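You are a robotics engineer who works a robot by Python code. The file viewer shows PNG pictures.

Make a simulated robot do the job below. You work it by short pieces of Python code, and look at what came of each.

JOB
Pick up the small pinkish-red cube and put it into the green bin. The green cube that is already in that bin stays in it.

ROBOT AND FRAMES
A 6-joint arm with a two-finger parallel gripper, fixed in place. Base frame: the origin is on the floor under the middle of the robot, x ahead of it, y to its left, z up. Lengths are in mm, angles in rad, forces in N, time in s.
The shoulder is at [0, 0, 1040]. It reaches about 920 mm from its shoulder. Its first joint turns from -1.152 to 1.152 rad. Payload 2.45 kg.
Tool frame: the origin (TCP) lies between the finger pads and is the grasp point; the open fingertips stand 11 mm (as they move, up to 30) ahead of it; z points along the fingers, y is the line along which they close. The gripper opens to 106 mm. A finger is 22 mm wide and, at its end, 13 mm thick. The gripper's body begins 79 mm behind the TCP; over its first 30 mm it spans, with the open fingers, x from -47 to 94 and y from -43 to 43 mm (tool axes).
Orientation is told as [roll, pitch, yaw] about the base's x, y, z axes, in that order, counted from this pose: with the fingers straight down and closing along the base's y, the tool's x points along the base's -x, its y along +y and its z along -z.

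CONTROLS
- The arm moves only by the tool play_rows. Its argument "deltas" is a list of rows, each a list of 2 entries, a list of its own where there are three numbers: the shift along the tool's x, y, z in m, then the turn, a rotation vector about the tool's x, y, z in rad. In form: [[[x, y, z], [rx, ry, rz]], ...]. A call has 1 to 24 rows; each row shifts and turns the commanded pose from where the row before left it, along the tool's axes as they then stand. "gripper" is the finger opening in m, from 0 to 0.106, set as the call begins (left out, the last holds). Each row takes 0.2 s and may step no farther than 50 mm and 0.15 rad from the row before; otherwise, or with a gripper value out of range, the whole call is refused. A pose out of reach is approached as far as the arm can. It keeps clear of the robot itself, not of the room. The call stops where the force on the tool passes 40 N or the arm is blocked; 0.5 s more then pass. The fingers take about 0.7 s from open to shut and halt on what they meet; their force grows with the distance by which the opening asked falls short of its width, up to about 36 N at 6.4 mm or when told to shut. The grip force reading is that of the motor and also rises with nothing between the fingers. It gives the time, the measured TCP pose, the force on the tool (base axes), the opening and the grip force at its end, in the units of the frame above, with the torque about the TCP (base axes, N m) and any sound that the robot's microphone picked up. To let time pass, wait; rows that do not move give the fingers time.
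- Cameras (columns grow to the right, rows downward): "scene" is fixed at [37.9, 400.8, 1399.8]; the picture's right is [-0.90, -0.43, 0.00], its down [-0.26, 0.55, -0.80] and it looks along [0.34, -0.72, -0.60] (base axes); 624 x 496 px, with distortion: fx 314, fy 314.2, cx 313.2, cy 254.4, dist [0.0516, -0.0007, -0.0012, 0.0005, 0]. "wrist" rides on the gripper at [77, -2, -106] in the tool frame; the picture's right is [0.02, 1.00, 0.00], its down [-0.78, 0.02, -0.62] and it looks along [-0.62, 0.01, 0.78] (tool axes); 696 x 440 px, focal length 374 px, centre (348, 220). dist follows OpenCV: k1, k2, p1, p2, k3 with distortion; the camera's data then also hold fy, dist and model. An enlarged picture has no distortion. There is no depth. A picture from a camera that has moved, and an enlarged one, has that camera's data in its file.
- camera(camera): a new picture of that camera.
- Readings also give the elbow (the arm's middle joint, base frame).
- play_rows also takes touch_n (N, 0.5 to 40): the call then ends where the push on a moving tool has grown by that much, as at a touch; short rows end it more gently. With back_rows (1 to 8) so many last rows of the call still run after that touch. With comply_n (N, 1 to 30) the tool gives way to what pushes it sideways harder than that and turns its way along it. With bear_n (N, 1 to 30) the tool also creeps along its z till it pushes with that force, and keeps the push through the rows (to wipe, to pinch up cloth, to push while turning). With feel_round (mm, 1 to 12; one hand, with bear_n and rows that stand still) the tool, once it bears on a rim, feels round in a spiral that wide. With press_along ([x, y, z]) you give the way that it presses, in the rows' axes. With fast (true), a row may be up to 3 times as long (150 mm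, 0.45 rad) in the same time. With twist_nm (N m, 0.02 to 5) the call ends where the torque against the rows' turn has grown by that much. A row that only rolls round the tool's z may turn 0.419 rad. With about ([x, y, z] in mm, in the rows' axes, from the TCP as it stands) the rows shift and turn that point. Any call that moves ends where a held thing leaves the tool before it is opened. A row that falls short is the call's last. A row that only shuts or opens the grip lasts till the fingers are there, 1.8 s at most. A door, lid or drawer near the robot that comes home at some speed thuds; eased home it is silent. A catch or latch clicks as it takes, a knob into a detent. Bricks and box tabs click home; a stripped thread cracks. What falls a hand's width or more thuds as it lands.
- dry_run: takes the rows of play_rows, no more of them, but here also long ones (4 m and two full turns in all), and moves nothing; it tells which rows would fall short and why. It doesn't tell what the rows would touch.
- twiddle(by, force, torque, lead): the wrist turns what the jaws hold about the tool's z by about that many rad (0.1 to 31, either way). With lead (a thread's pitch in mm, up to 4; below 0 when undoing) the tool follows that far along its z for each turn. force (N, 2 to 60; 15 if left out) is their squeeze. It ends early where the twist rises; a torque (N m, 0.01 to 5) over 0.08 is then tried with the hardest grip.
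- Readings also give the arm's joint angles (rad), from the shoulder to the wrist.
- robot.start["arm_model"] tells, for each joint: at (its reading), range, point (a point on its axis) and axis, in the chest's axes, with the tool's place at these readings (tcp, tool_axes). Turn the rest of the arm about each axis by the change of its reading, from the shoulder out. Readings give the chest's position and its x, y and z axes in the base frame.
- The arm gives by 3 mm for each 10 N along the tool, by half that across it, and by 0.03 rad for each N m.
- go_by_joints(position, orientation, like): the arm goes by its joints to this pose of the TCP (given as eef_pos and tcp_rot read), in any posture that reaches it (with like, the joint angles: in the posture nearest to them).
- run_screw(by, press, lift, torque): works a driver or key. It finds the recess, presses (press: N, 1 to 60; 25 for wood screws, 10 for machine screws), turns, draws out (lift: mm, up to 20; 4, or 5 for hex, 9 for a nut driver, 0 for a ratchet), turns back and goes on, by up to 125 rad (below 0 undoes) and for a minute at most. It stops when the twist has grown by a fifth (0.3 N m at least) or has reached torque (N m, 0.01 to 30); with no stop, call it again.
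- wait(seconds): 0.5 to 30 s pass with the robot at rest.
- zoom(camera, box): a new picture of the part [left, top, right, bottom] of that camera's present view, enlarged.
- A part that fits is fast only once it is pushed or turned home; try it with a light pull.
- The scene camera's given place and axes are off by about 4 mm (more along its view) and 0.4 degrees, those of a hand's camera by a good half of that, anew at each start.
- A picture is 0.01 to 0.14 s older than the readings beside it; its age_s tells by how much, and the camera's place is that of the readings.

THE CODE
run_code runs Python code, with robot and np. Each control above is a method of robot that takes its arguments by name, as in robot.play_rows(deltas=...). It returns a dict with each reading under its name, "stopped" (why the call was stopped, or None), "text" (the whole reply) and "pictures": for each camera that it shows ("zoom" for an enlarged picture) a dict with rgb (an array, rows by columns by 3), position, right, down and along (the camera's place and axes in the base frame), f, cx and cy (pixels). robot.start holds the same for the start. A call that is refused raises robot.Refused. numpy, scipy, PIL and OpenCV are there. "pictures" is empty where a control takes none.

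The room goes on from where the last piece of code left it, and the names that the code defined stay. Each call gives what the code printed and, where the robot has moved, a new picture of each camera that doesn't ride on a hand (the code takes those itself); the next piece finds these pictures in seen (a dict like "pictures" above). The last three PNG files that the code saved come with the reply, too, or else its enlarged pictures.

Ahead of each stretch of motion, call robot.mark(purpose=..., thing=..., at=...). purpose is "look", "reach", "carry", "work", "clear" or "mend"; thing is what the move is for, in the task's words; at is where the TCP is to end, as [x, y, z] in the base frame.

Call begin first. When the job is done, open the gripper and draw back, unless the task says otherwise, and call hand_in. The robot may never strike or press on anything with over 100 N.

Request:
begin()

```text
The code runs in /workdir/runs/start0.
clock: 0.0
eef_pos: [232.6, -208.3, 1081.1]
tcp_rot: [-0.001, -0.002, 0.0]
ft_force: [-0.4, -0.1, 0.6]
wrist_torque: [0.01, -0.02, -0.01]
finger_gap: 105.8
finger_force: 0.2
joint angles: [0.731, -0.239, 0.0, 1.695, 0.002, 1.569, -0.733]
elbow: [-56.9, 49.3, 1344.6]
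chest position: [0.2, 0.5, 1039.4]
chest axes: [[1.0, -0.0002, 0.0], [0.0002, 1.0, 0.0], [0.0, 0.0, 1.0]]
at 0 s; pictures: scene
```

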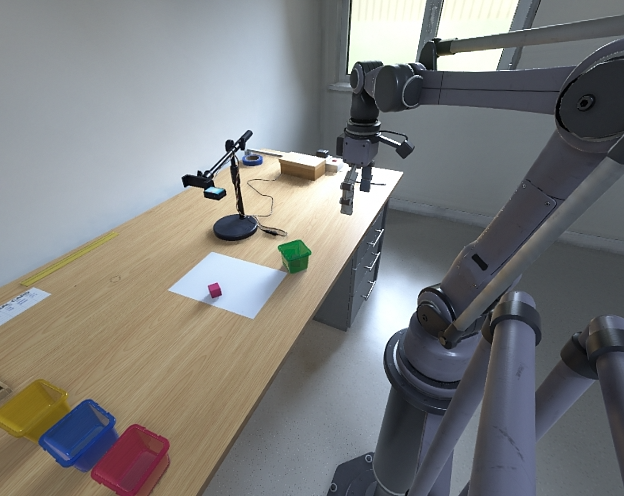

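```python
print(robot.start.keys())
print(robot.start['arm_model'])
from PIL import Image
s=robot.start['pictures']['scene']
print({k:v for k,v in s.items() if k!='rgb'})
z=robot.zoom(camera='scene',box=[160,220,330,330]); zp=z['pictures']['zoom']
print(z['text']); print({k:v for k,v in zp.items() if k!='rgb'})
Image.fromarray(zp['rgb']).save('z1.png')
w=robot.camera(camera='wrist'); wp=w['pictures']['wrist']
print({k:v for k,v in wp.items() if k!='rgb'})
Image.fromarray(wp['rgb']).save('w0.png')
```

```text
dict_keys(['stopped', 'text', 'clock', 'eef_pos', 'tcp_rot', 'ft_force', 'wrist_torque', 'finger_gap', 'finger_force', 'joint angles', 'elbow', 'chest position', 'chest axes', 'pictures', 'arm_model'])
{'at': [0.73182, -0.23859, 0.0, 1.69541, 0.00175, 1.56957, -0.73251], 'range': [[-1.11701, 1.11701], [-0.90757, 1.46608], [0.0, 0.0], [0.48869, 2.9147], [-2.86234, 2.86234], [-2.00713, 2.00713], [-3.00197, 3.00197]], 'point': [[0.0, 0.0, -115.0], [0.0, 0.0, 0.0], [-16.5, 14.8, 90.9], [-54.8, 49.3, 303.2], [157.8, -141.7, 267.4], [232.2, -208.5, 267.4], [232.3, -208.5, 203.4]], 'axis': [[0.0, 0.0, -1.0], [0.0, 0.0, 0.0], [0.0, 0.0, 0.0], [0.0, 0.0, 0.0], [0.744, -0.6682, 0.0], [0.6682, 0.744, 0.0017], [0.002, 0.0005, -1.0]], 'slides': [False, False, False, False, False, False, False], 'tcp': [232.6, -208.4, 41.4], 'tool_axes': [[-1.0, -0.0007, -0.002], [-0.0007, 1.0, 0.0005], [0.002, 0.0005, -1.0]]}
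{'position': array([  37.9,  400.8, 1399.8]), 'right': array([-0.9026, -0.4305,  0.    ]), 'down': array([-0.2601,  0.5454, -0.7968]), 'along': array([ 0.343 , -0.7192, -0.6043]), 'f': 314.0, 'cx': 313.2, 'cy': 254.4, 'fy': 314.2, 'dist': array([ 0.0516, -0.0007, -0.0012,  0.0005,  0.    ]), 'model': 'radial', 'age_s': 0.016}
3.71 times; it has an f, cx and cy of its own
{'position': array([  37.9,  400.8, 1399.8]), 'right': array([-0.9026, -0.4305,  0.    ]), 'down': array([-0.2601,  0.5454, -0.7968]), 'along': array([ 0.343 , -0.7192, -0.6043]), 'f': 1164.3, 'cx': 561.6, 'cy': 172.1, 'age_s': 0.016}
{'position': array([ 154.9, -210. , 1186.6]), 'right': array([-2.220e-02,  9.998e-01,  9.000e-04]), 'down': array([0.7819, 0.0168, 0.6232]), 'along': array([ 0.623 ,  0.0146, -0.7821]), 'f': 373.7, 'cx': 348.0, 'cy': 220.0, 'age_s': 0.042}
at 0 s; pictures: z1.png, w0.png
```

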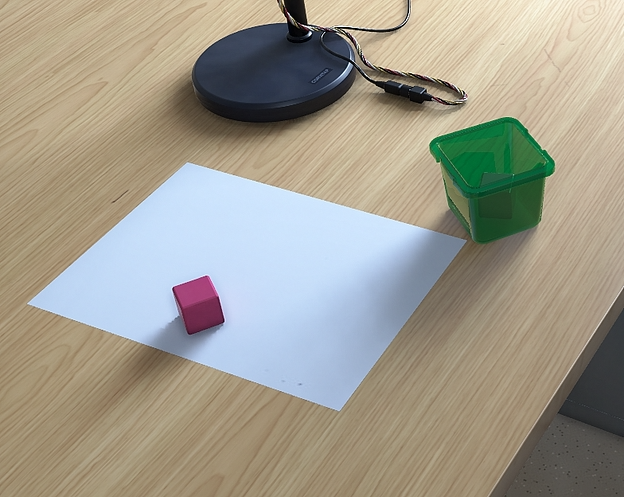

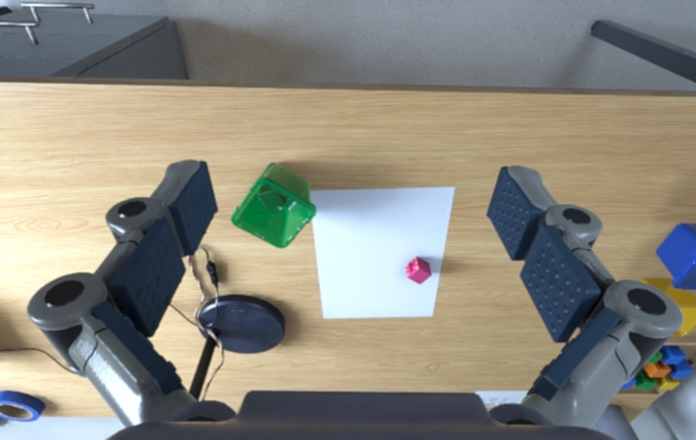

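```python
def Z(cam,box,name):
    p=robot.zoom(camera=cam,box=box)['pictures']['zoom']
    Image.fromarray(p['rgb']).save(name); print(name,p['rgb'].shape,p['f'],p['cx'],p['cy']); return p
sc=Z('scene',[190,270,240,310],'sc.png')
wc=Z('wrist',[380,245,460,295],'wc.png')
wa=Z('wrist',[220,150,490,330],'wa.png')
```

```text
sc.png (497, 624, 3) 3912.5 1528.5 -193.8
wc.png (440, 696, 3) 3251.5 -278.4 -215.0
wa.png (440, 696, 3) 913.6 330.9 171.1
at 0 s; pictures: sc.png, wc.png, wa.png
```

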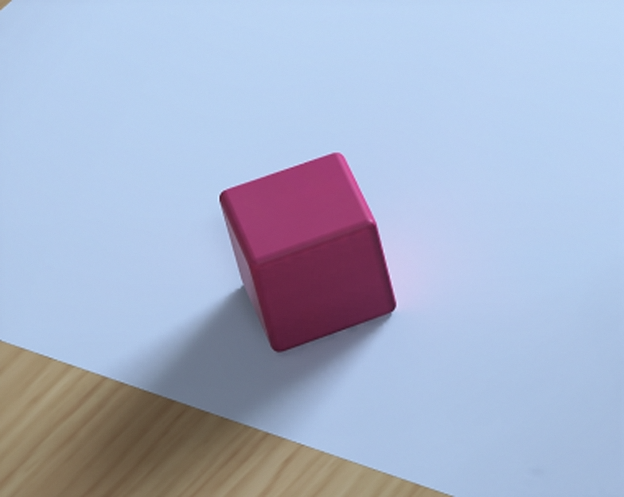

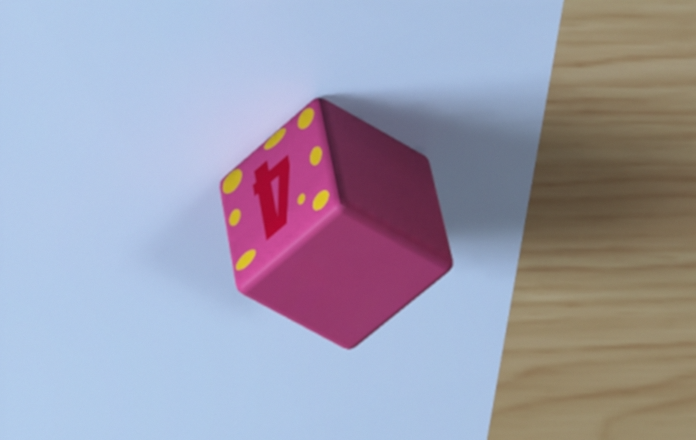

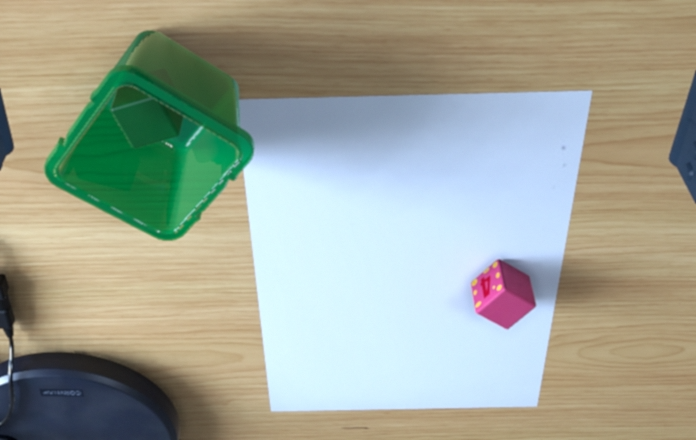

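```python
def ray(p,u,v):
    d=p['along']+p['right']*(u-p['cx'])/p['f']+p['down']*(v-p['cy'])/p['f']
    return p['position'],d/np.linalg.norm(d)
def tri(*rs):
    A=np.zeros((3,3));b=np.zeros(3)
    for o,d in rs:
        M=np.eye(3)-np.outer(d,d);A+=M;b+=M@o
    x=np.linalg.solve(A,b)
    return x.round(1),[round(float(np.linalg.norm(np.cross(x-o,d))),1) for o,d in rs]
def onz(p,u,v,z):
    o,d=ray(p,u,v);return (o+d*(z-o[2])/d[2]).round(1)
for a,b in [((188,162),(271,411)),((27,304),(538,407)),((339,410),(592,90))]:
    print(tri(ray(zp,*a),ray(wa,*b)))
print('cube top')
for a,b in [((219,194),(351,351)),((341,151),(238,292)),((376,221),(343,208)),((254,265),(455,265))]:
    print(tri(ray(sc,*a),ray(wc,*b)))
print('bottom')
for a,b in [((398,311),(320,95)),((274,354),(429,156))]:
    print(tri(ray(sc,*a),ray(wc,*b)))
sb=Z('scene',[265,230,325,280],'sb.png')
wb=Z('wrist',[205,155,345,255],'wb.png')
```

```text
(array([ 736.2, -242. ,  748.3]), [4.1, 4.1])
(array([731. , -35.9, 744.7]), [4.5, 4.5])
(array([440.1, -51.9, 741.7]), [4.7, 4.7])
cube top
(array([612.4, -80.6, 772.5]), [4.5, 4.5])
(array([ 595.3, -104.1,  773.7]), [4.6, 4.6])
(array([572.2, -88. , 774. ]), [4.8, 4.8])
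(array([588.8, -64.9, 772.6]), [4.3, 4.3])
bottom
(array([572.3, -87.9, 744.8]), [4.8, 4.8])
(array([589.9, -64.6, 743.5]), [4.3, 4.3])
sb.png (497, 624, 3) 3121.4 492.7 242.3
wb.png (440, 696, 3) 1644.5 669.2 286.0
at 0 s; pictures: sb.png, wb.png
```

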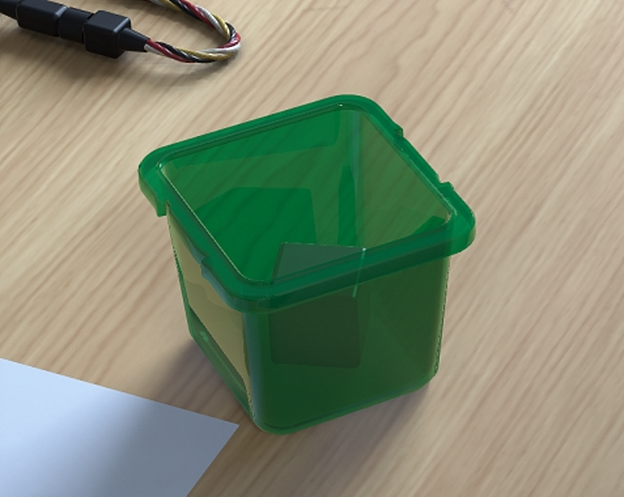

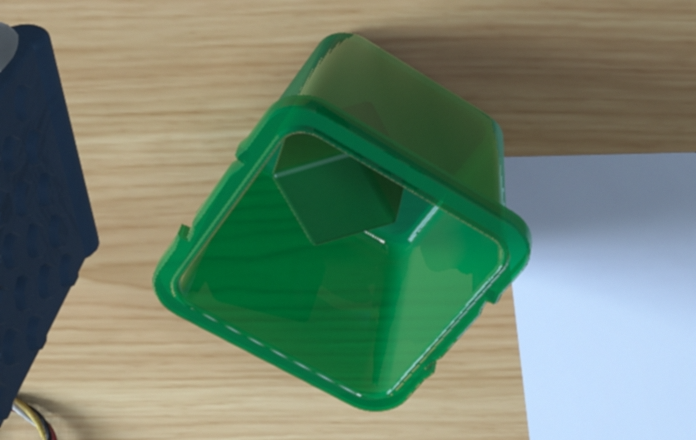

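```python
print('rim inner')
P=[]
for a,b in [((160,165),(377,396)),((348,106),(178,289)),((452,217),(296,131)),((256,283),(507,250))]:
    r=tri(ray(sb,*a),ray(wb,*b));print(r);P.append(r[0])
P=np.array(P);print(P.mean(0),[np.linalg.norm(P[i]-P[i-1]) for i in range(4)])
print('base')
for a,b in [((432,383),(345,33)),((268,433),(503,130))]:
    print(tri(ray(sb,*a),ray(wb,*b)))
print('green cube')
for b in [(275,177),(316,245),(394,222),(350,155)]: print(onz(wb,*b,776))
for b in [(283,243),(364,248)]: print(onz(sb,*b,776))
sl=Z('scene',[170,120,320,250],'sl.png')
```

```text
rim inner
(array([ 489. , -289.9,  815.5]), [4.6, 4.6])
(array([ 448.4, -343.1,  816.8]), [4.1, 4.1])
(array([ 392. , -302.9,  817.1]), [5.4, 5.4])
(array([ 431.7, -248.6,  815.8]), [5.2, 5.2])
[ 440.275 -296.125  816.3  ] [np.float64(70.63334906402216), np.float64(66.9349684395235), np.float64(69.26102800276647), np.float64(67.2775594087657)]
base
(array([ 400.5, -301.5,  748.1]), [6.6, 6.6])
(array([ 435. , -255.2,  749. ]), [5.5, 5.5])
green cube
[ 442.3 -322.8  776. ]
[ 467.9 -313.2  776. ]
[ 458.5 -288.1  776. ]
[ 433.8 -299.2  776. ]
[ 454.4 -311.4  776. ]
[ 429.  -320.5  776. ]
sl.png (497, 624, 3) 1212.9 572.6 513.0
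at 0 s; pictures: sl.png
```

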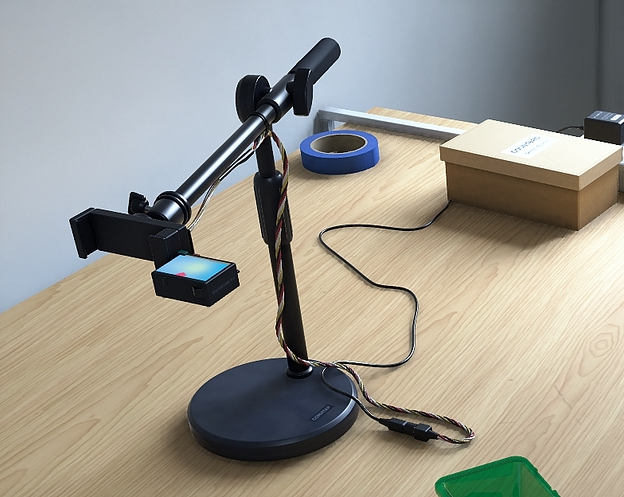

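```python
s1=Z('scene',[175,160,235,210],'s1.png')
s2=Z('scene',[200,122,265,182],'s2.png')
w1=Z('wrist',[150,270,400,440],'w1.png')
```

```text
s1.png (497, 624, 3) 3136.2 1382.5 934.1
s2.png (497, 624, 3) 2634.4 982.4 1097.2
w1.png (440, 696, 3) 967.3 536.9 -129.4
at 0 s; pictures: s1.png, s2.png, w1.png
```

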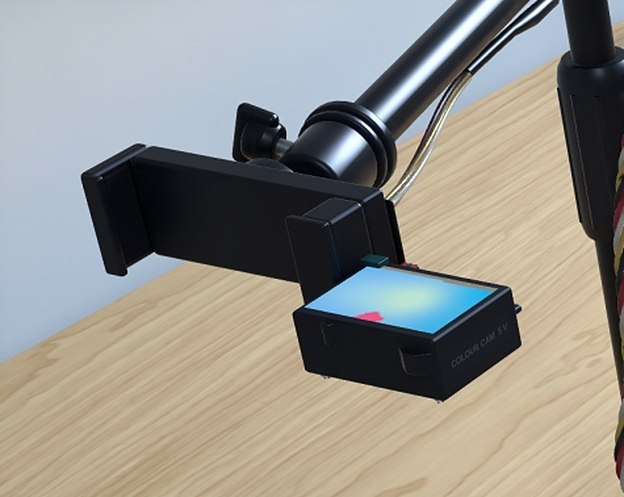

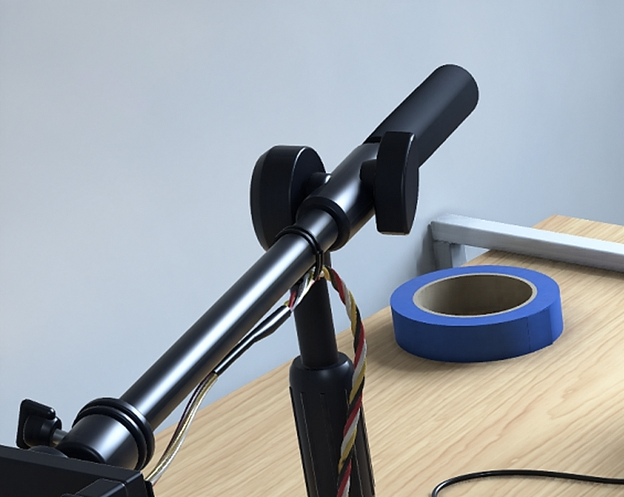

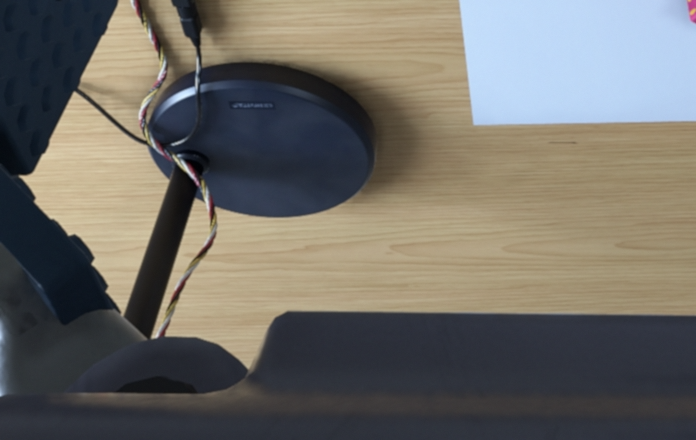

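```python
foot=tri(ray(sl,299,371),ray(w1,190,163));print(foot)
print('base c',onz(sl,272,404,foot[0][2]),onz(w1,263,148,foot[0][2]))
F=foot[0]
J=tri(ray(s2,322,200),(F,np.array([0,0,1.])));print(J)
J=tri(ray(s2,312,300),(F,np.array([0,0,1.])));print(J)
for z in (900,950,1000,1050):
    print(z,[onz(s1,*a,z)[:2] for a in [(293,312),(432,340),(512,288),(378,265)]], 'clamp',[onz(s1,*a,z+25)[:2] for a in [(82,175),(143,145),(385,190),(287,217)]])
print(onz(s2,460,85,1030),onz(s2,340,195,1030),onz(s2,110,440,1030))
```

```text
(array([ 747.8, -441.6,  776.1]), [3.8, 3.8])
base c [ 728.8 -373.7  776.1] [ 735.3 -389.3  776.1]
(array([ 743.5, -445.2, 1044.9]), [5.6, 5.6])
(array([ 747.3, -442. , 1004.5]), [0.6, 0.6])
900 [array([ 831. , -358.4]), array([ 771.9, -362.1]), array([ 772.7, -407.8]), array([ 829.2, -402.1])] clamp [array([ 938.3, -375.5]), array([ 937.6, -406.1]), array([ 828.9, -412.9]), array([ 845.3, -379.3])]
950 [array([ 751.7, -282.4]), array([ 698.5, -285.8]), array([ 699.2, -326.9]), array([ 750. , -321.8])] clamp [array([ 843.5, -293.7]), array([ 842.8, -321.1]), array([ 745.6, -327.2]), array([ 760.2, -297.2])]
1000 [array([ 672.3, -206.5]), array([ 625.1, -209.5]), array([ 625.7, -246. ]), array([ 670.9, -241.4])] clamp [array([ 748.7, -212. ]), array([ 748.1, -236.2]), array([ 662.3, -241.6]), array([ 675.2, -215. ])]
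1050 [array([ 593. , -130.5]), array([ 551.6, -133.2]), array([ 552.2, -165.1]), array([ 591.7, -161.1])] clamp [array([ 653.8, -130.2]), array([ 653.3, -151.2]), array([ 579. , -155.9]), array([ 590.2, -132.8])]
[ 809.3 -645.3 1030. ] [ 765.6 -493.  1030. ] [ 682.4 -249.1 1030. ]
at 0 s; pictures: none, as the robot has not moved
```

```python
from scipy.spatial.transform import Rotation as Ro, Slerp
R0=np.diag([-1.,1,-1])
def RR(rpy): return Ro.from_euler('xyz',rpy).as_matrix()@R0
def rows_from(p,R,poses):
    out=[]
    for q,Q in poses:
        out.append([(R.T@(q-p)/1000).tolist(),Ro.from_matrix(R.T@Q).as_rotvec().tolist()]);p,R=q,Q
    return out
def ease(n):
    t=np.arange(1,n+1)/n;return t*t*(3-2*t)
def bez(pts,t):
    pts=[np.array(a,float) for a in pts]
    while len(pts)>1: pts=[a+(b-a)*t for a,b in zip(pts,pts[1:])]
    return pts[0]
def path(pts,Ra,Rb,n):
    S=Slerp([0,1],Ro.from_matrix([Ra,Rb]))
    return [(bez(pts,t),S(min(1,t)).as_matrix()) for t in ease(n)]
cp=np.array(robot.start['eef_pos']);cR=RR(robot.start['tcp_rot'])
Rg=RR([0,np.radians(-18),np.radians(-35.5)])
cube=np.array([592,-84.4,759.])
pre=cube-Rg[:,2]*115
print(pre,Rg)
ps=path([cp,pre-Rg[:,2]*70+np.array([-60,0,0]),pre],cR,Rg,16)
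rows=rows_from(cp,cR,ps)
print([round(np.linalg.norm(r[0])*1000) for r in rows])
for q,Q in ps: print(q.round(),(q-226*Q[:,2]).round())
print(robot.dry_run(deltas=rows)['text'])
sg=Z('scene',[320,110,425,225],'sg.png')
sg2=Z('scene',[330,160,385,220],'sg2.png')
```

```text
[563.06881399 -63.76358557 868.37149937] [[-7.74269869e-01  5.80702956e-01  2.51575531e-01]
 [ 5.52281330e-01  8.14115518e-01 -1.79447082e-01]
 [-3.09016994e-01 -1.38777878e-17 -9.51056516e-01]]
[7, 21, 31, 38, 43, 45, 44, 41, 37, 32, 27, 21, 16, 11, 7, 2]
[ 238. -205. 1078.] [ 237. -204. 1304.]
[ 254. -195. 1069.] [ 251. -194. 1295.]
[ 278. -181. 1055.] [ 271. -178. 1281.]
[ 307. -163. 1037.] [ 296. -159. 1263.]
[ 340. -145. 1018.] [ 325. -138. 1243.]
[ 375. -126.  997.] [ 354. -117. 1221.]
[ 409. -109.  975.] [ 383.  -96. 1199.]
[442. -94. 955.] [ 409.  -77. 1178.]
[471. -82. 936.] [ 433.  -61. 1158.]
[496. -73. 918.] [ 454.  -49. 1139.]
[518. -67. 904.] [ 471.  -39. 1123.]
[535. -64. 891.] [ 484.  -32. 1109.]
[547. -63. 881.] [ 494.  -27. 1098.]
[556. -63. 874.] [ 501.  -25. 1090.]
[561. -64. 870.] [ 505.  -24. 1085.]
[563. -64. 868.] [ 506.  -23. 1083.]
every row is in reach
sg.png (497, 624, 3) 1374.9 54.3 624.1
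sg2.png (497, 624, 3) 2620.4 -56.0 782.4
at 0 s; pictures: scene, sg.png, sg2.png
```

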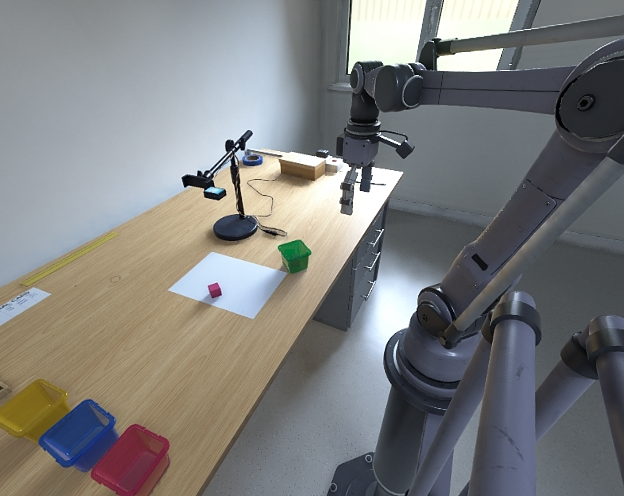

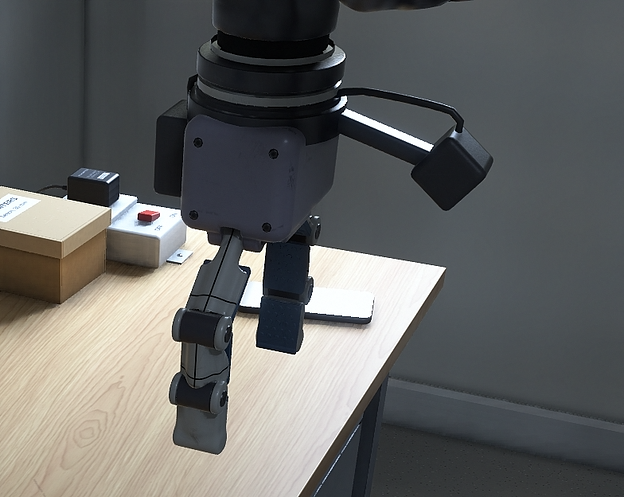

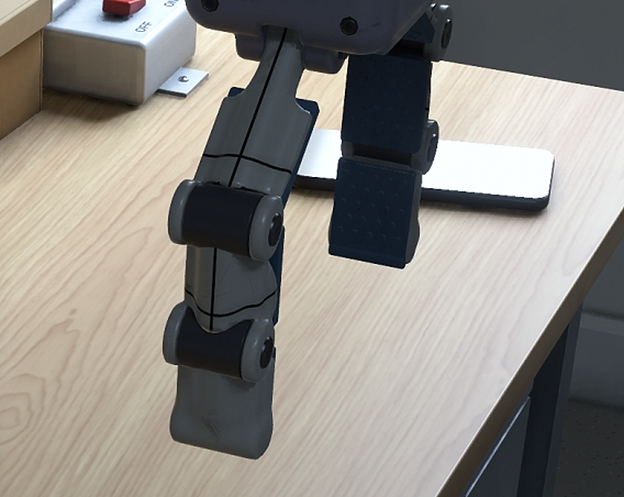

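```python
robot.mark(purpose='reach',thing='small pinkish-red cube',at=pre.tolist())
r=robot.play_rows(deltas=rows,gripper=0.06);print(r['text'])
cp,cR=ps[-1]
w2=robot.camera(camera='wrist')['pictures']['wrist'];Image.fromarray(w2['rgb']).save('w2.png')
def proj(p,X):
    d=np.array(X)-p['position'];z=d@p['along']
    return np.array([p['cx']+p['f']*(d@p['right'])/z,p['cy']+p['f']*(d@p['down'])/z])
u,v=proj(w2,cube);print(u,v)
wc2=Z('wrist',[int(u-100),int(v-63),int(u+100),int(v+63)],'wc2.png')
sg3=Z('scene',[180,215,290,310],'sg3.png')
```

```text
clock: 3.6
eef_pos: [562.8, -63.0, 868.6]
tcp_rot: [-0.002, -0.313, -0.617]
ft_force: [-0.7, 0.4, 0.0]
wrist_torque: [0.02, -0.01, 0.0]
finger_gap: 60.5
finger_force: 0.0
joint angles: [0.045, 0.686, 0.0, 2.325, -0.175, 1.311, 0.597]
elbow: [197.8, -10.7, 1283.1]
joints allow a turn about the tool's z of: [2.269, -3.491]
chest position: [0.2, 0.5, 1039.4]
chest axes: [[1.0, 0.0, 0.0], [0.0, 1.0, 0.0], [0.0, 0.0, 1.0]]
346.8766269640069 87.52935707888133
wc2.png (440, 696, 3) 1300.6 355.0 682.8
sg3.png (497, 624, 3) 1645.2 718.6 205.8
at 4 s; pictures: scene, w2.png, wc2.png, sg3.png
```

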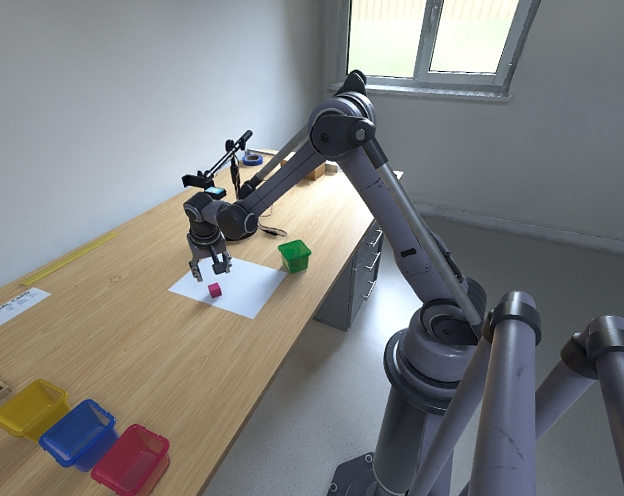

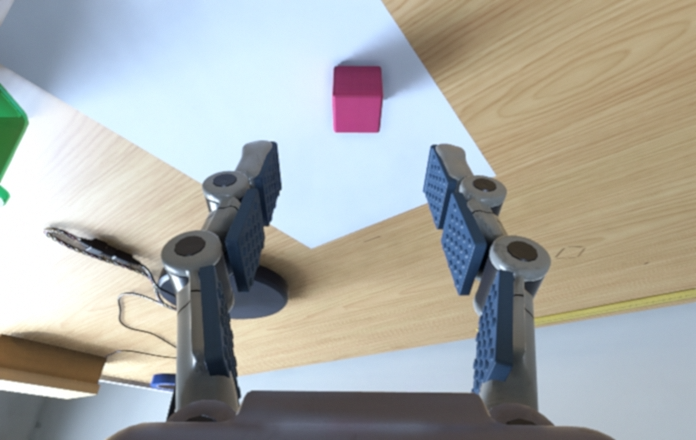

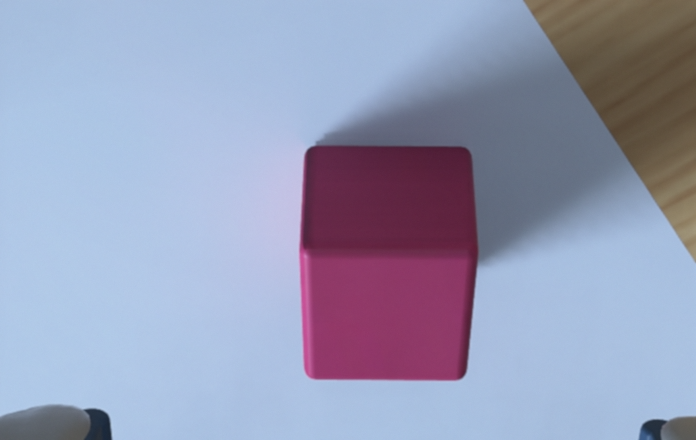

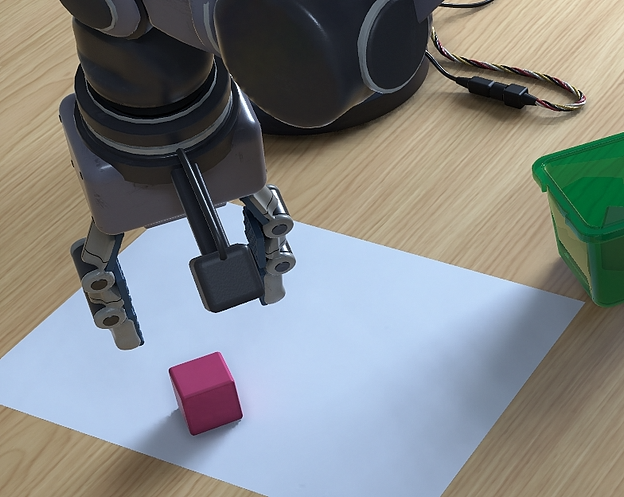

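```python
C=[]
for a,b,c in [((219,194),(351,351),(467,380)),((341,151),(238,292),(305,380)),((376,221),(343,208),(301,252)),((254,265),(455,265),(478,253)),((398,311),(320,95),(305,145)),((274,354),(429,156),(471,147))]:
    t=tri(ray(wc2,*c),ray(wc,*b));C.append(t[0]);print(t,tri(ray(wc2,*c),ray(sc,*a)))
print(np.mean(C[:4],0))
print('paper',tri(ray(w2,311,248),ray(wa,271,411)),tri(ray(w2,311,248),ray(zp,188,162)))
Rm=RR(r['tcp_rot']);pm=np.array(r['eef_pos'])
def tool_on_y(p,u,v,y,pm,Rm):
    o,d=ray(p,u,v);o=Rm.T@(o-pm);d=Rm.T@d;return (o+d*(y-o[1])/d[1]).round(1)
for a,y in [((277,142),-30.2),((282,189),-30.2),((431,146),30.2),((423,191),30.2)]: print(tool_on_y(w2,*a,y,pm,Rm))
wf=Z('wrist',[190,120,510,320],'wf.png')
sf=Z('scene',[185,245,240,290],'sf.png')
wl=Z('wrist',[0,60,250,218],'wl.png')
```

```text
(array([622.3, -79.9, 771.4]), [1.4, 1.4]) (array([616. , -80.2, 771.3]), [6.3, 6.3])
(array([ 605.4, -103.7,  772.3]), [1.4, 1.4]) (array([ 620.6, -121.9,  745.6]), [6.0, 6.0])
(array([582.3, -87.5, 772.7]), [1.5, 1.5]) (array([ 596.7, -105.6,  743.8]), [5.6, 5.6])
(array([598.9, -64.2, 771.3]), [1.9, 1.9]) (array([600. , -69.7, 762.3]), [6.5, 6.5])
(array([582.3, -87.7, 743.5]), [1.7, 1.7]) (array([ 594.5, -103.9,  715.2]), [5.3, 5.3])
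(array([599.3, -64.2, 742.4]), [1.8, 1.8]) (array([603.8, -71.8, 727.9]), [5.9, 5.9])
[602.225 -83.825 771.925]
paper (array([ 752.7, -243.5,  742.2]), [1.0, 1.0]) (array([ 682.8, -188.2,  794.3]), [4.6, 4.6])
[  1.6 -30.2  38.7]
[-22.6 -30.2  38.7]
[12.9 30.2 15.3]
[-6.9 30.2 15.6]
wf.png (440, 696, 3) 812.9 343.6 220.0
sf.png (497, 624, 3) 3478.6 1421.1 103.0
wl.png (440, 696, 3) 1040.5 968.8 445.5
at 4 s; pictures: wf.png, sf.png, wl.png
```

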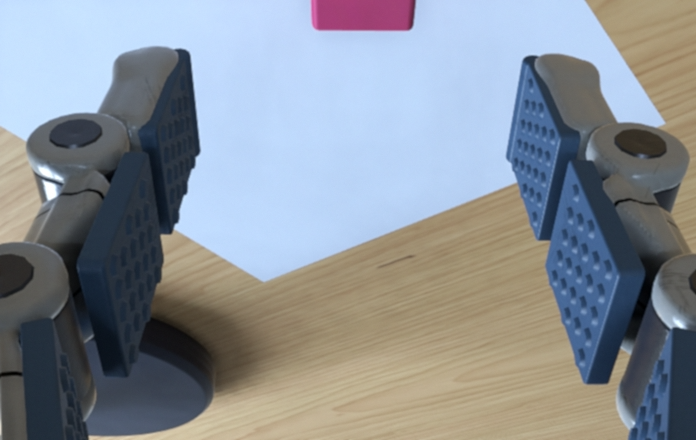

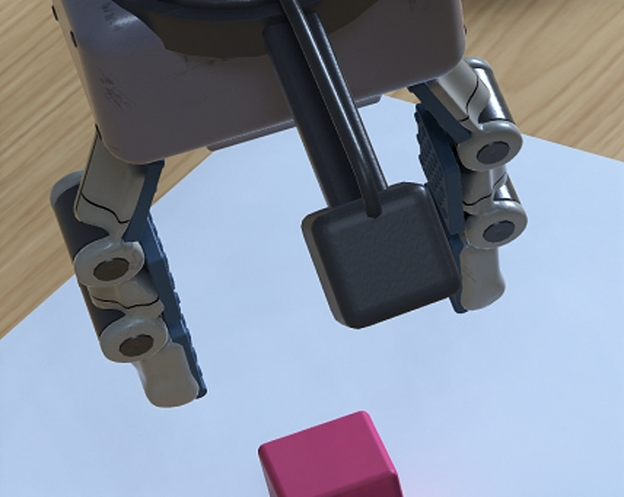

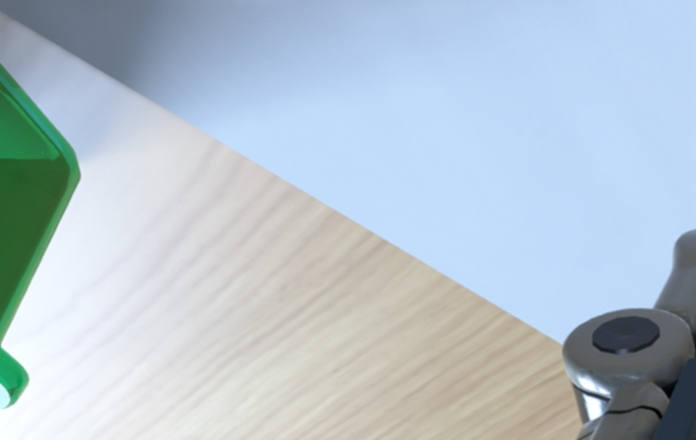

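```python
from scipy.optimize import least_squares
P0=(np.array(robot.start['eef_pos']),RR(robot.start['tcp_rot']));P1=(pm,Rm)
def corr(p,pose,x):
    q=dict(p)
    if pose is None: dp=x[6:9];dR=Ro.from_rotvec(x[9:12]).as_matrix()
    else: dp=pose[1]@x[0:3];dR=Ro.from_rotvec(pose[1]@x[3:6]).as_matrix()
    q['position']=p['position']+dp
    for k in('right','down','along'):q[k]=dR@p[k]
    return q
obs={}
for i,(a,b,c) in enumerate([((219,194),(351,351),(467,380)),((341,151),(238,292),(305,380)),((376,221),(343,208),(301,252)),((254,265),(455,265),(478,253)),((398,311),(320,95),(305,145)),((274,354),(429,156),(471,147))]):
    obs['c%d'%i]=[(sc,None,a),(wc,P0,b),(wc2,P1,c)]
obs['p0']=[(zp,None,(188,162)),(wa,P0,(271,411)),(wf,P1,(267,281))]
obs['p1']=[(zp,None,(27,304)),(wa,P0,(538,407))]
obs['p2']=[(zp,None,(339,410)),(wa,P0,(592,90))]
for i,(a,b) in enumerate([((160,165),(377,396)),((348,106),(178,289)),((452,217),(296,131)),((256,283),(507,250))]): obs['b%d'%i]=[(sb,None,a),(wb,P0,b)]
obs['foot']=[(sl,None,(299,371)),(w1,P0,(190,163))]
# finger obs: pic, campose, toolpose, sx, y, tipindex, px
fo=[(wf,P1,P1,1,-30.25,1,(189,50)),(wf,P1,P1,-1,-30.25,1,(199,151)),(wf,P1,P1,1,30.25,1,(523,57)),(wf,P1,P1,-1,30.25,1,(507,158)),
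(wp,P0,P0,1,-52.9,0,(206,162)),(wp,P0,P0,-1,-52.9,0,(217,210)),(wp,P0,P0,1,52.9,0,(502,167)),(wp,P0,P0,-1,52.9,0,(487,214)),
(sg2,None,P0,-1,-52.9,0,(329,254)),(sg2,None,P0,1,-52.9,0,(405,264)),(sf,None,P1,1,30.25,1,(206,394)),(sf,None,P1,1,-30.25,1,(456,310))]
def ba():
    names=list(obs)
    X0=np.concatenate([np.zeros(12),[10.5,11,26,743]]+[tri(*[ray(p,*a) for p,_,a in obs[n]])[0] for n in names])
    def e(p,pose,a,X,x):
        o,d=ray(corr(p,pose,x),*a);return np.cross(X-o,d)
    def f(x):
        res=[x[0:3]/2.3,x[3:6]/0.004,x[6:9]/4.5,x[9:12]/0.007,[(x[12]-10.5)/1,(x[13]-11)/1]]
        for i,n in enumerate(names):
            X=x[16+3*i:19+3*i]
            for p,pose,a in obs[n]: res.append(e(p,pose,a,X,x)/(1.5 if n[0] in 'bfg' else 0.6))
            if n[0]=='p' or n in('c4','c5'): res.append([(X[2]-x[15])/0.5])
        for p,pose,tp,sx,y,k,a in fo:
            res.append(e(p,pose,a,tp[0]+tp[1]@np.array([sx*x[12],y,x[13+k]]),x)/0.8)
        return np.concatenate(res)
    s=least_squares(f,X0,x_scale='jac');x=s.x
    print('cost',s.cost,len(s.fun),np.abs(s.fun).max());print(x[:16].round(4))
    pts={n:x[16+3*i:19+3*i] for i,n in enumerate(names)}
    for n in pts:print(n,pts[n].round(1))
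    return x,pts
np.set_printoptions(suppress=True)
x,pts=ba()
print(np.mean([pts['c%d'%i] for i in range(4)],0),np.mean([pts['b%d'%i] for i in range(4)],0))
print(np.linalg.norm(pts['p0']-pts['p1']),np.linalg.norm(pts['p2']-pts['p1']))
```

```text
cost 14.162187522749495 160 1.5553340839406986
[  1.0944  -1.3566  -0.7635   0.0047  -0.0011   0.0049   4.6248  -6.999
  -5.2162   0.0001  -0.0095   0.0065  10.7128  10.6451  22.1872 739.6223]
c0 [624.6 -84.3 768.1]
c1 [ 607.2 -108.1  769.3]
c2 [583.5 -91.7 769.9]
c3 [600.4 -68.2 768.5]
c4 [583.9 -92.  739.8]
c5 [601.  -68.1 739.5]
p0 [ 756.4 -250.1  739.5]
p1 [745.3 -39.5 739.7]
p2 [448.3 -54.9 739.5]
b0 [ 503.5 -298.2  807.2]
b1 [ 463.3 -353.8  806.7]
b2 [ 403.9 -310.8  809.1]
b3 [ 443.4 -254.7  809.2]
foot [ 776.5 -460.   762. ]
[603.91320673 -88.06834628 768.96094477] [ 453.49916183 -304.35481875  808.03404165]
210.8188294135355 297.4599617280046
at 4 s; pictures: none, as the robot has not moved
```

```python
wbc=corr(wb,P0,x);sbc=corr(sb,None,x)
print(tri(ray(wbc,316,245),ray(sbc,283,243)),tri(ray(wbc,275,177),ray(sbc,364,248)))
G=np.array([onz(wbc,*b,767) for b in [(275,177),(316,245),(394,222),(350,155)]]);print(G,G.mean(0))
bc=np.mean([pts['b%d'%i] for i in range(4)],0)
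ey=Rg[:,1];ex=np.array([ey[1],-ey[0],0])
def loc(P): return np.round([(P-bc)@ex,(P-bc)@ey],1)
print('green',[loc(g) for g in G],loc(G.mean(0)))
for b in [(225,212),(260,160),(350,152),(450,207),(480,298),(430,362),(320,378),(230,332)]: print(b,loc(onz(wbc,*b,808)))
wfc=corr(wf,P1,x);w2c=corr(w2,P1,x)
def tool_on_x(p,u,v,xx,pm,Rm):
    o,d=ray(p,u,v);o=Rm.T@(o-pm);d=Rm.T@d;return (o+d*(xx-o[0])/d[0]).round(1)
for a in [(27,145),(76,135),(686,158),(640,142),(115,60),(597,68)]: print(a,tool_on_x(wfc,*a,12 if a[1]>100 else 10,*P1))
for a in [(161,250),(551,255)]: print(a,tool_on_x(w2c,*a,12,*P1))
import cv2
Image.fromarray(cv2.resize(wb['rgb'][20:430,130:560],None,fx=2.2,fy=2.2,interpolation=cv2.INTER_CUBIC)).save('wbb.png')
```

```text
(array([ 471.9, -319.8,  771. ]), [0.1, 0.1]) (array([ 446.6, -329.6,  770.3]), [0.3, 0.3])
[[ 448.5 -330.4  767. ]
 [ 474.9 -320.8  767. ]
 [ 465.2 -294.9  767. ]
 [ 439.8 -306.2  767. ]] [ 457.1   -313.075  767.   ]
green [array([ 11.1, -24.1]), array([27., -1.]), array([ 4. , 14.5]), array([-10.1,  -9.5])] [ 8. -5.]
(225, 212) [  0.3 -37.1]
(260, 160) [-21.7 -37.4]
(350, 152) [-39.  -18.7]
(450, 207) [-39.5  13.5]
(480, 298) [-16.4  38.3]
(430, 362) [14.2 39.5]
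(320, 378) [40.2 15.7]
(230, 332) [ 40.  -15.3]
(27, 145) [ 12.  -47.4 -11. ]
(76, 135) [ 12.  -41.1  -8.1]
(686, 158) [ 12.   47.  -11.7]
(640, 142) [12.  41.5 -7.6]
(115, 60) [ 10.  -41.9  19.1]
(597, 68) [10.  42.  19.1]
(161, 250) [ 12.  -48.6 -40.3]
(551, 255) [ 12.   49.2 -40.1]
at 4 s; pictures: wbb.png
```

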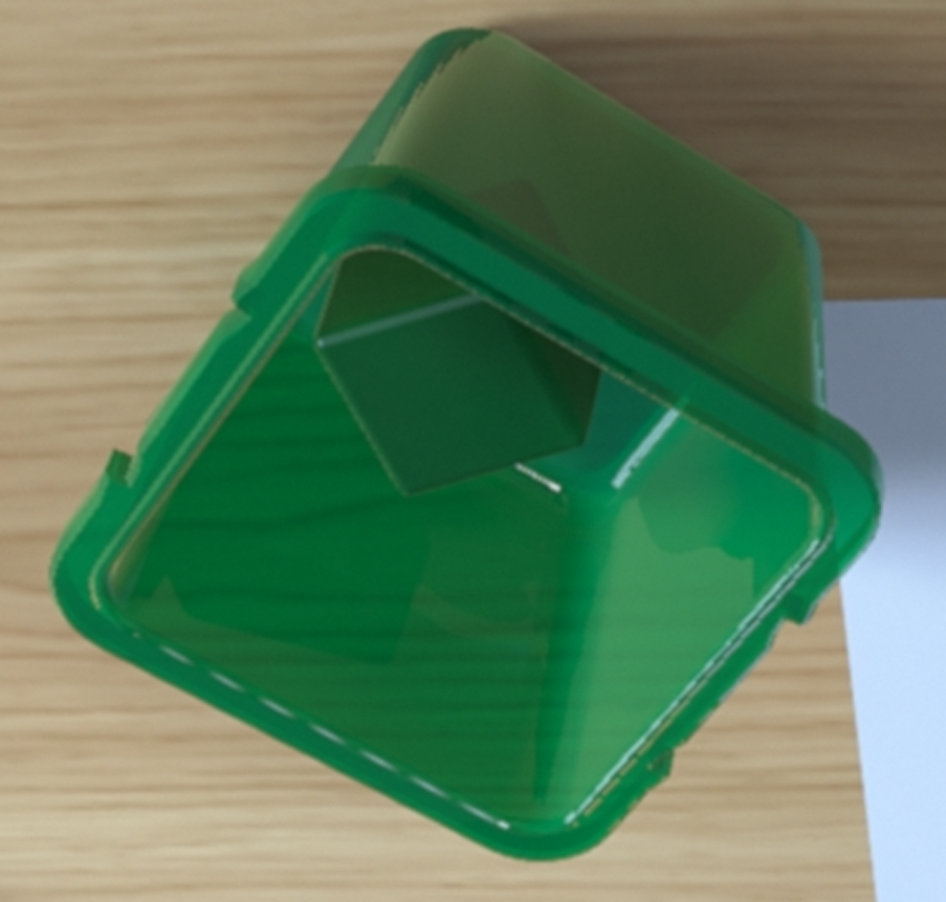

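```python
gp=np.array([603.9,-88.1,759.5])-Rg[:,2]*17
ps=path([cp,gp-Rg[:,2]*45,gp],cR,Rg,8)
rows=rows_from(cp,cR,ps)
print(gp,robot.dry_run(deltas=rows)['text'])
robot.mark(purpose='reach',thing='small pinkish-red cube',at=gp.tolist())
r=robot.play_rows(deltas=rows,gripper=0.05);print(r['text'])
cp,cR=ps[-1]
w3=robot.camera(camera='wrist')['pictures']['wrist'];Image.fromarray(w3['rgb']).save('w3.png')
sf3=Z('scene',[185,260,245,310],'sf3.png')
```

```text
[599.62321598 -85.04939961 775.66796078] every row is in reach
clock: 5.6
eef_pos: [599.6, -83.6, 776.3]
tcp_rot: [-0.002, -0.313, -0.617]
ft_force: [0.7, 0.1, -0.1]
wrist_torque: [0.0, 0.03, 0.01]
finger_gap: 50.2
finger_force: 0.1
joint angles: [0.08, 0.984, 0.0, 2.443, -0.164, 1.306, 0.56]
elbow: [257.4, -22.5, 1213.4]
joints allow a turn about the tool's z of: [2.443, -3.491]
chest position: [0.2, 0.5, 1039.4]
chest axes: [[1.0, 0.0, 0.0], [0.0, 1.0, 0.0], [0.0, 0.0, 1.0]]
sf3.png (497, 624, 3) 3131.2 1285.1 -56.0
at 6 s; pictures: scene, w3.png, sf3.png
```

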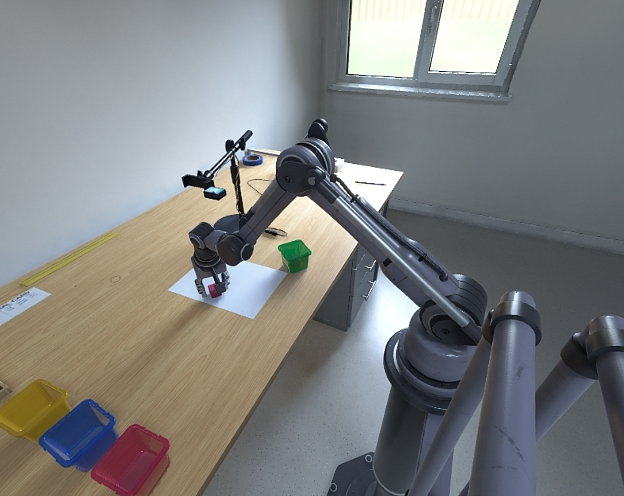

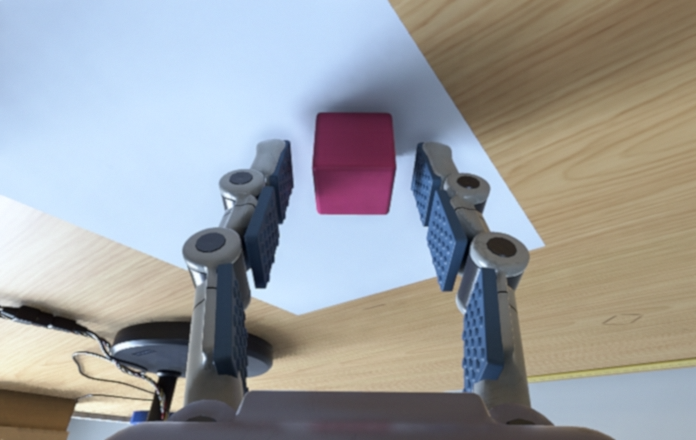

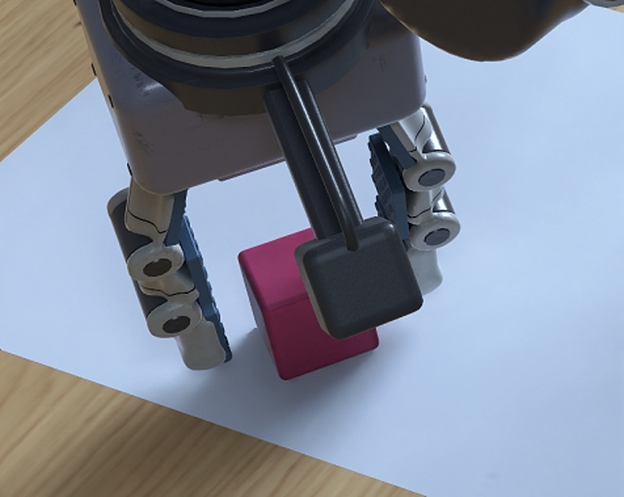

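```python
robot.mark(purpose='reach',thing='small pinkish-red cube',at=gp.tolist())
r=robot.play_rows(deltas=[[[0,0,0],[0,0,0]]],gripper=0.024);print(r['text'])
Pg=(np.array(r['eef_pos']),RR(r['tcp_rot']))
w4=robot.camera(camera='wrist')['pictures']['wrist'];Image.fromarray(w4['rgb']).save('w4.png')
sf4=Z('scene',[185,260,245,310],'sf4.png')
cube_t=Pg[1].T@(np.array([603.9,-88.1,754.3])-Pg[0]);print(cube_t)
```

```text
clock: 6.4
eef_pos: [599.7, -83.5, 776.4]
tcp_rot: [0.0, -0.313, -0.617]
ft_force: [0.3, -0.2, -0.2]
mean force: [-0.1, -0.24, 0.22]
wrist_torque: [-0.01, 0.0, -0.02]
finger_gap: 30.1
finger_force: 27.8
joint angles: [0.08, 0.984, 0.0, 2.443, -0.164, 1.304, 0.56]
elbow: [257.4, -22.5, 1213.4]
joints allow a turn about the tool's z of: [2.443, -3.491]
chest position: [0.2, 0.5, 1039.4]
chest axes: [[1.0, 0.0, 0.0], [0.0, 1.0, 0.0], [0.0, 0.0, 1.0]]
sf4.png (497, 624, 3) 3131.2 1285.1 -56.0
[ 1.0135396  -1.32176049 22.90056084]
at 6 s; pictures: scene, w4.png, sf4.png
```

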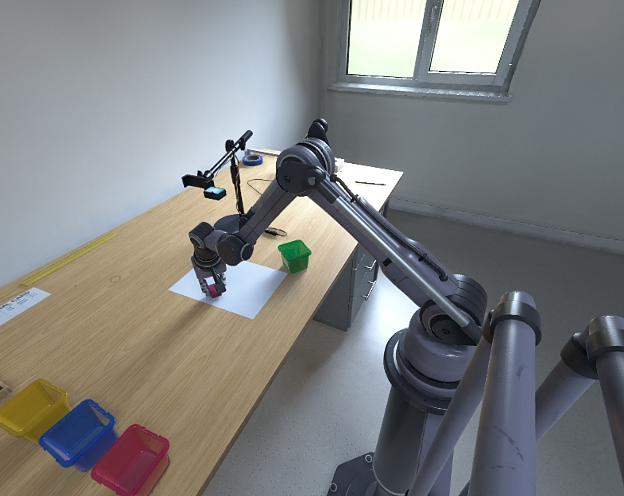

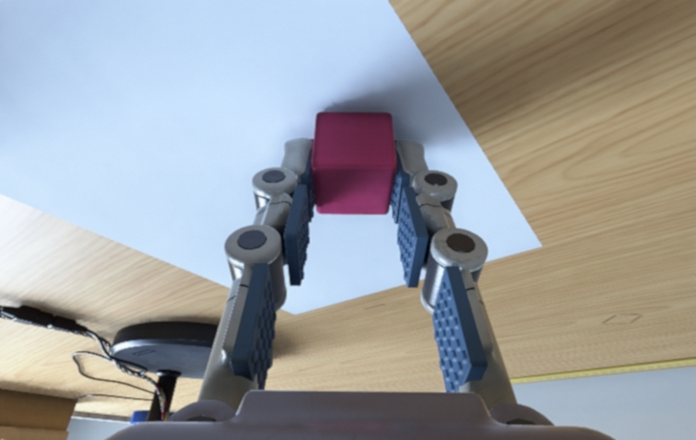

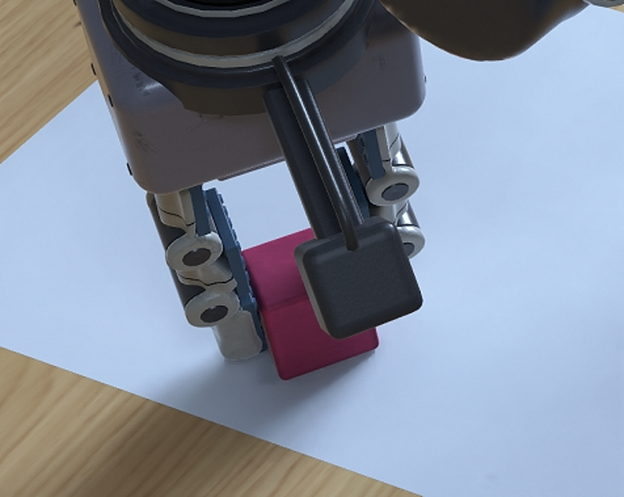

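```python
cube_t[1]=0
tc=bc+ex*3-ey*1; tc[2]=770.6+14.7
place=tc-Rg@cube_t
above=place+np.array([0,0,62])-ex*3
print(place,above)
ps=path([cp,cp-Rg[:,2]*130,above+np.array([-5,20,60]),above],cR,Rg,16)
rows=rows_from(cp,cR,ps)
for (q,Q),w_ in zip(ps,rows): print(q.round(),(q-226*Q[:,2]).round(),round(np.linalg.norm(w_[0])*1000))
d=robot.dry_run(deltas=rows)['text'];print(d)
if 'every row is in reach' in d:
    robot.mark(purpose='carry',thing='small pinkish-red cube',at=above.tolist())
    r=robot.play_rows(deltas=rows);print(r['text'])
    cp,cR=ps[-1]
    P2=(np.array(r['eef_pos']),RR(r['tcp_rot']))
    w5=robot.camera(camera='wrist')['pictures']['wrist'];Image.fromarray(w5['rgb']).save('w5.png')
    wb5=Z('wrist',[170,0,540,234],'wb5.png')
    sb5=Z('scene',[255,210,335,280],'sb5.png')
```

```text
[ 450.38433786 -303.36136332  807.39292857] [ 447.94199131 -301.61925445  869.39292857]
[598. -84. 780.] [542. -44. 995.] 4
[595. -83. 791.] [ 538.  -43. 1006.] 12
[588. -84. 808.] [ 532.  -44. 1022.] 18
[578. -90. 827.] [ 522.  -50. 1042.] 22
[ 565. -103.  847.] [ 508.  -62. 1062.] 27
[ 548. -122.  865.] [ 491.  -81. 1080.] 32
[ 529. -147.  880.] [ 472. -107. 1095.] 35
[ 510. -177.  891.] [ 453. -137. 1106.] 37
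[ 491. -208.  898.] [ 434. -167. 1113.] 36
[ 475. -237.  899.] [ 418. -196. 1114.] 33
[ 463. -261.  897.] [ 406. -220. 1111.] 27
[ 454. -279.  891.] [ 397. -239. 1106.] 21
[ 450. -291.  884.] [ 393. -251. 1099.] 15
[ 448. -298.  877.] [ 391. -257. 1092.] 10
[ 448. -301.  871.] [ 391. -260. 1086.] 6
[ 448. -302.  869.] [ 391. -261. 1084.] 2
every row is in reach
clock: 9.9
eef_pos: [448.5, -300.9, 868.8]
tcp_rot: [0.0, -0.313, -0.617]
ft_force: [-0.1, -0.1, -0.4]
wrist_torque: [0.03, -0.01, -0.01]
finger_gap: 30.1
finger_force: 27.9
joint angles: [0.585, 0.6, 0.0, 2.405, -0.012, 1.258, 0.035]
elbow: [146.0, -99.7, 1296.1]
joints allow a turn about the tool's z of: [2.967, -2.967]
chest position: [0.2, 0.5, 1039.4]
chest axes: [[1.0, 0.0, 0.0], [0.0, 1.0, 0.0], [0.0, 0.0, 1.0]]
wb5.png (440, 696, 3) 702.8 334.8 413.7
sb5.png (497, 624, 3) 2232.6 441.0 314.8
at 10 s; pictures: scene, w5.png, wb5.png, sb5.png
```

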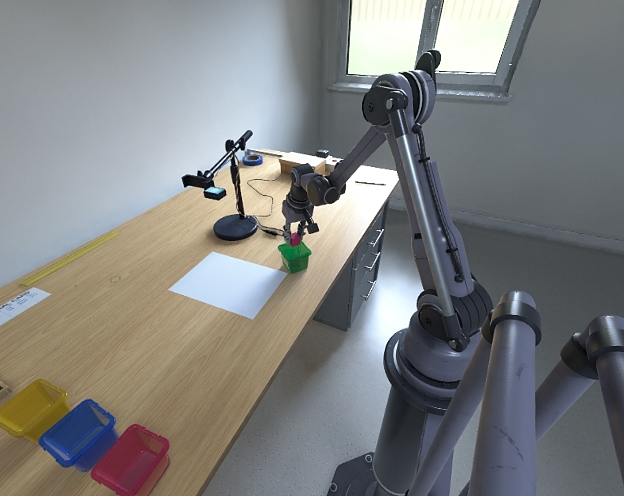

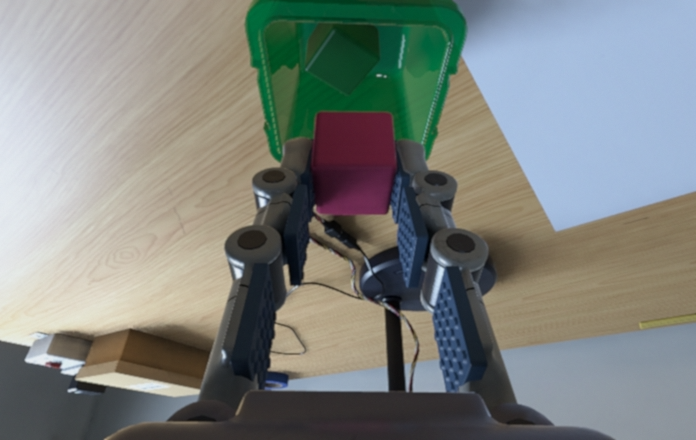

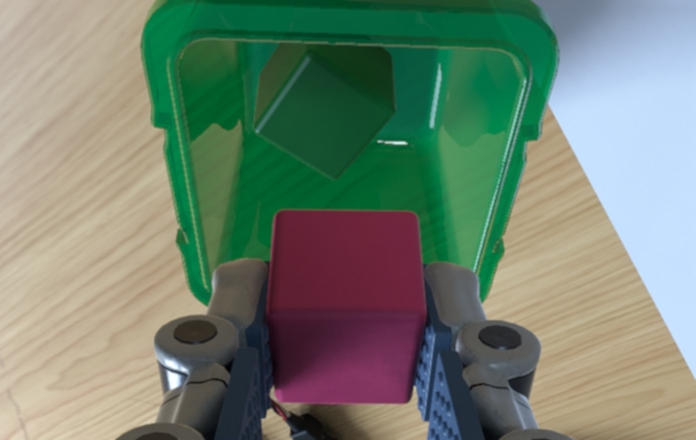

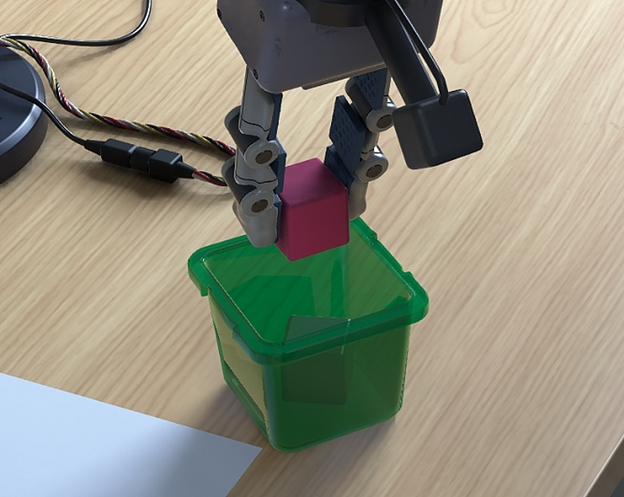

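```python
c5=corr(wb5,P2,x)
for b in [(178,70),(192,170),(208,265),(519,80),(497,175),(474,262),(250,41),(440,47)]: print(b,loc(onz(c5,*b,808)))
G=[]
for a,b in [((254,131),(275,177)),((335,180),(316,245)),((395,113),(394,222))]:
    t=tri(ray(c5,*a),ray(wbc,*b));print(t,loc(t[0]))
print(tri(ray(c5,335,180),ray(sbc,283,243)),tri(ray(c5,254,131),ray(sbc,364,248)))
G=np.array([onz(c5,*b,770.6) for b in [(254,131),(335,180),(395,113),(309,52)]]);print([loc(g) for g in G],loc(G.mean(0)))
print('held',loc(P2[0]+P2[1]@cube_t), P2[0]+P2[1]@cube_t)
```

```text
(178, 70) [-32.  -36.5]
(192, 170) [ -7.5 -37.3]
(208, 265) [ 23.  -37.7]
(519, 80) [-31.4  33.8]
(497, 175) [-7.9 34.1]
(474, 262) [19.9 33.7]
(250, 41) [-38.2 -21.2]
(440, 47) [-37.8  16.6]
(array([ 440.8, -327.3,  777.7]), [0.2, 0.2]) [  3.  -26.1]
(array([ 465.3, -317.5,  779.2]), [0.2, 0.2]) [17.2 -3.8]
(array([ 457.6, -292.9,  777.3]), [0.1, 0.1]) [-3.3 11.7]
(array([ 472.8, -322.3,  768.5]), [0.8, 0.8]) (array([ 446.6, -331.7,  768.4]), [1.3, 1.3])
[array([  7.6, -26.9]), array([23.7, -3.8]), array([ 1.2, 12.3]), array([-15.4, -11. ])] [ 4.3 -7.3]
held [ 0.  -0.1] [ 453.46475861 -304.42194849  846.7       ]
at 10 s; pictures: none, as the robot has not moved
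```

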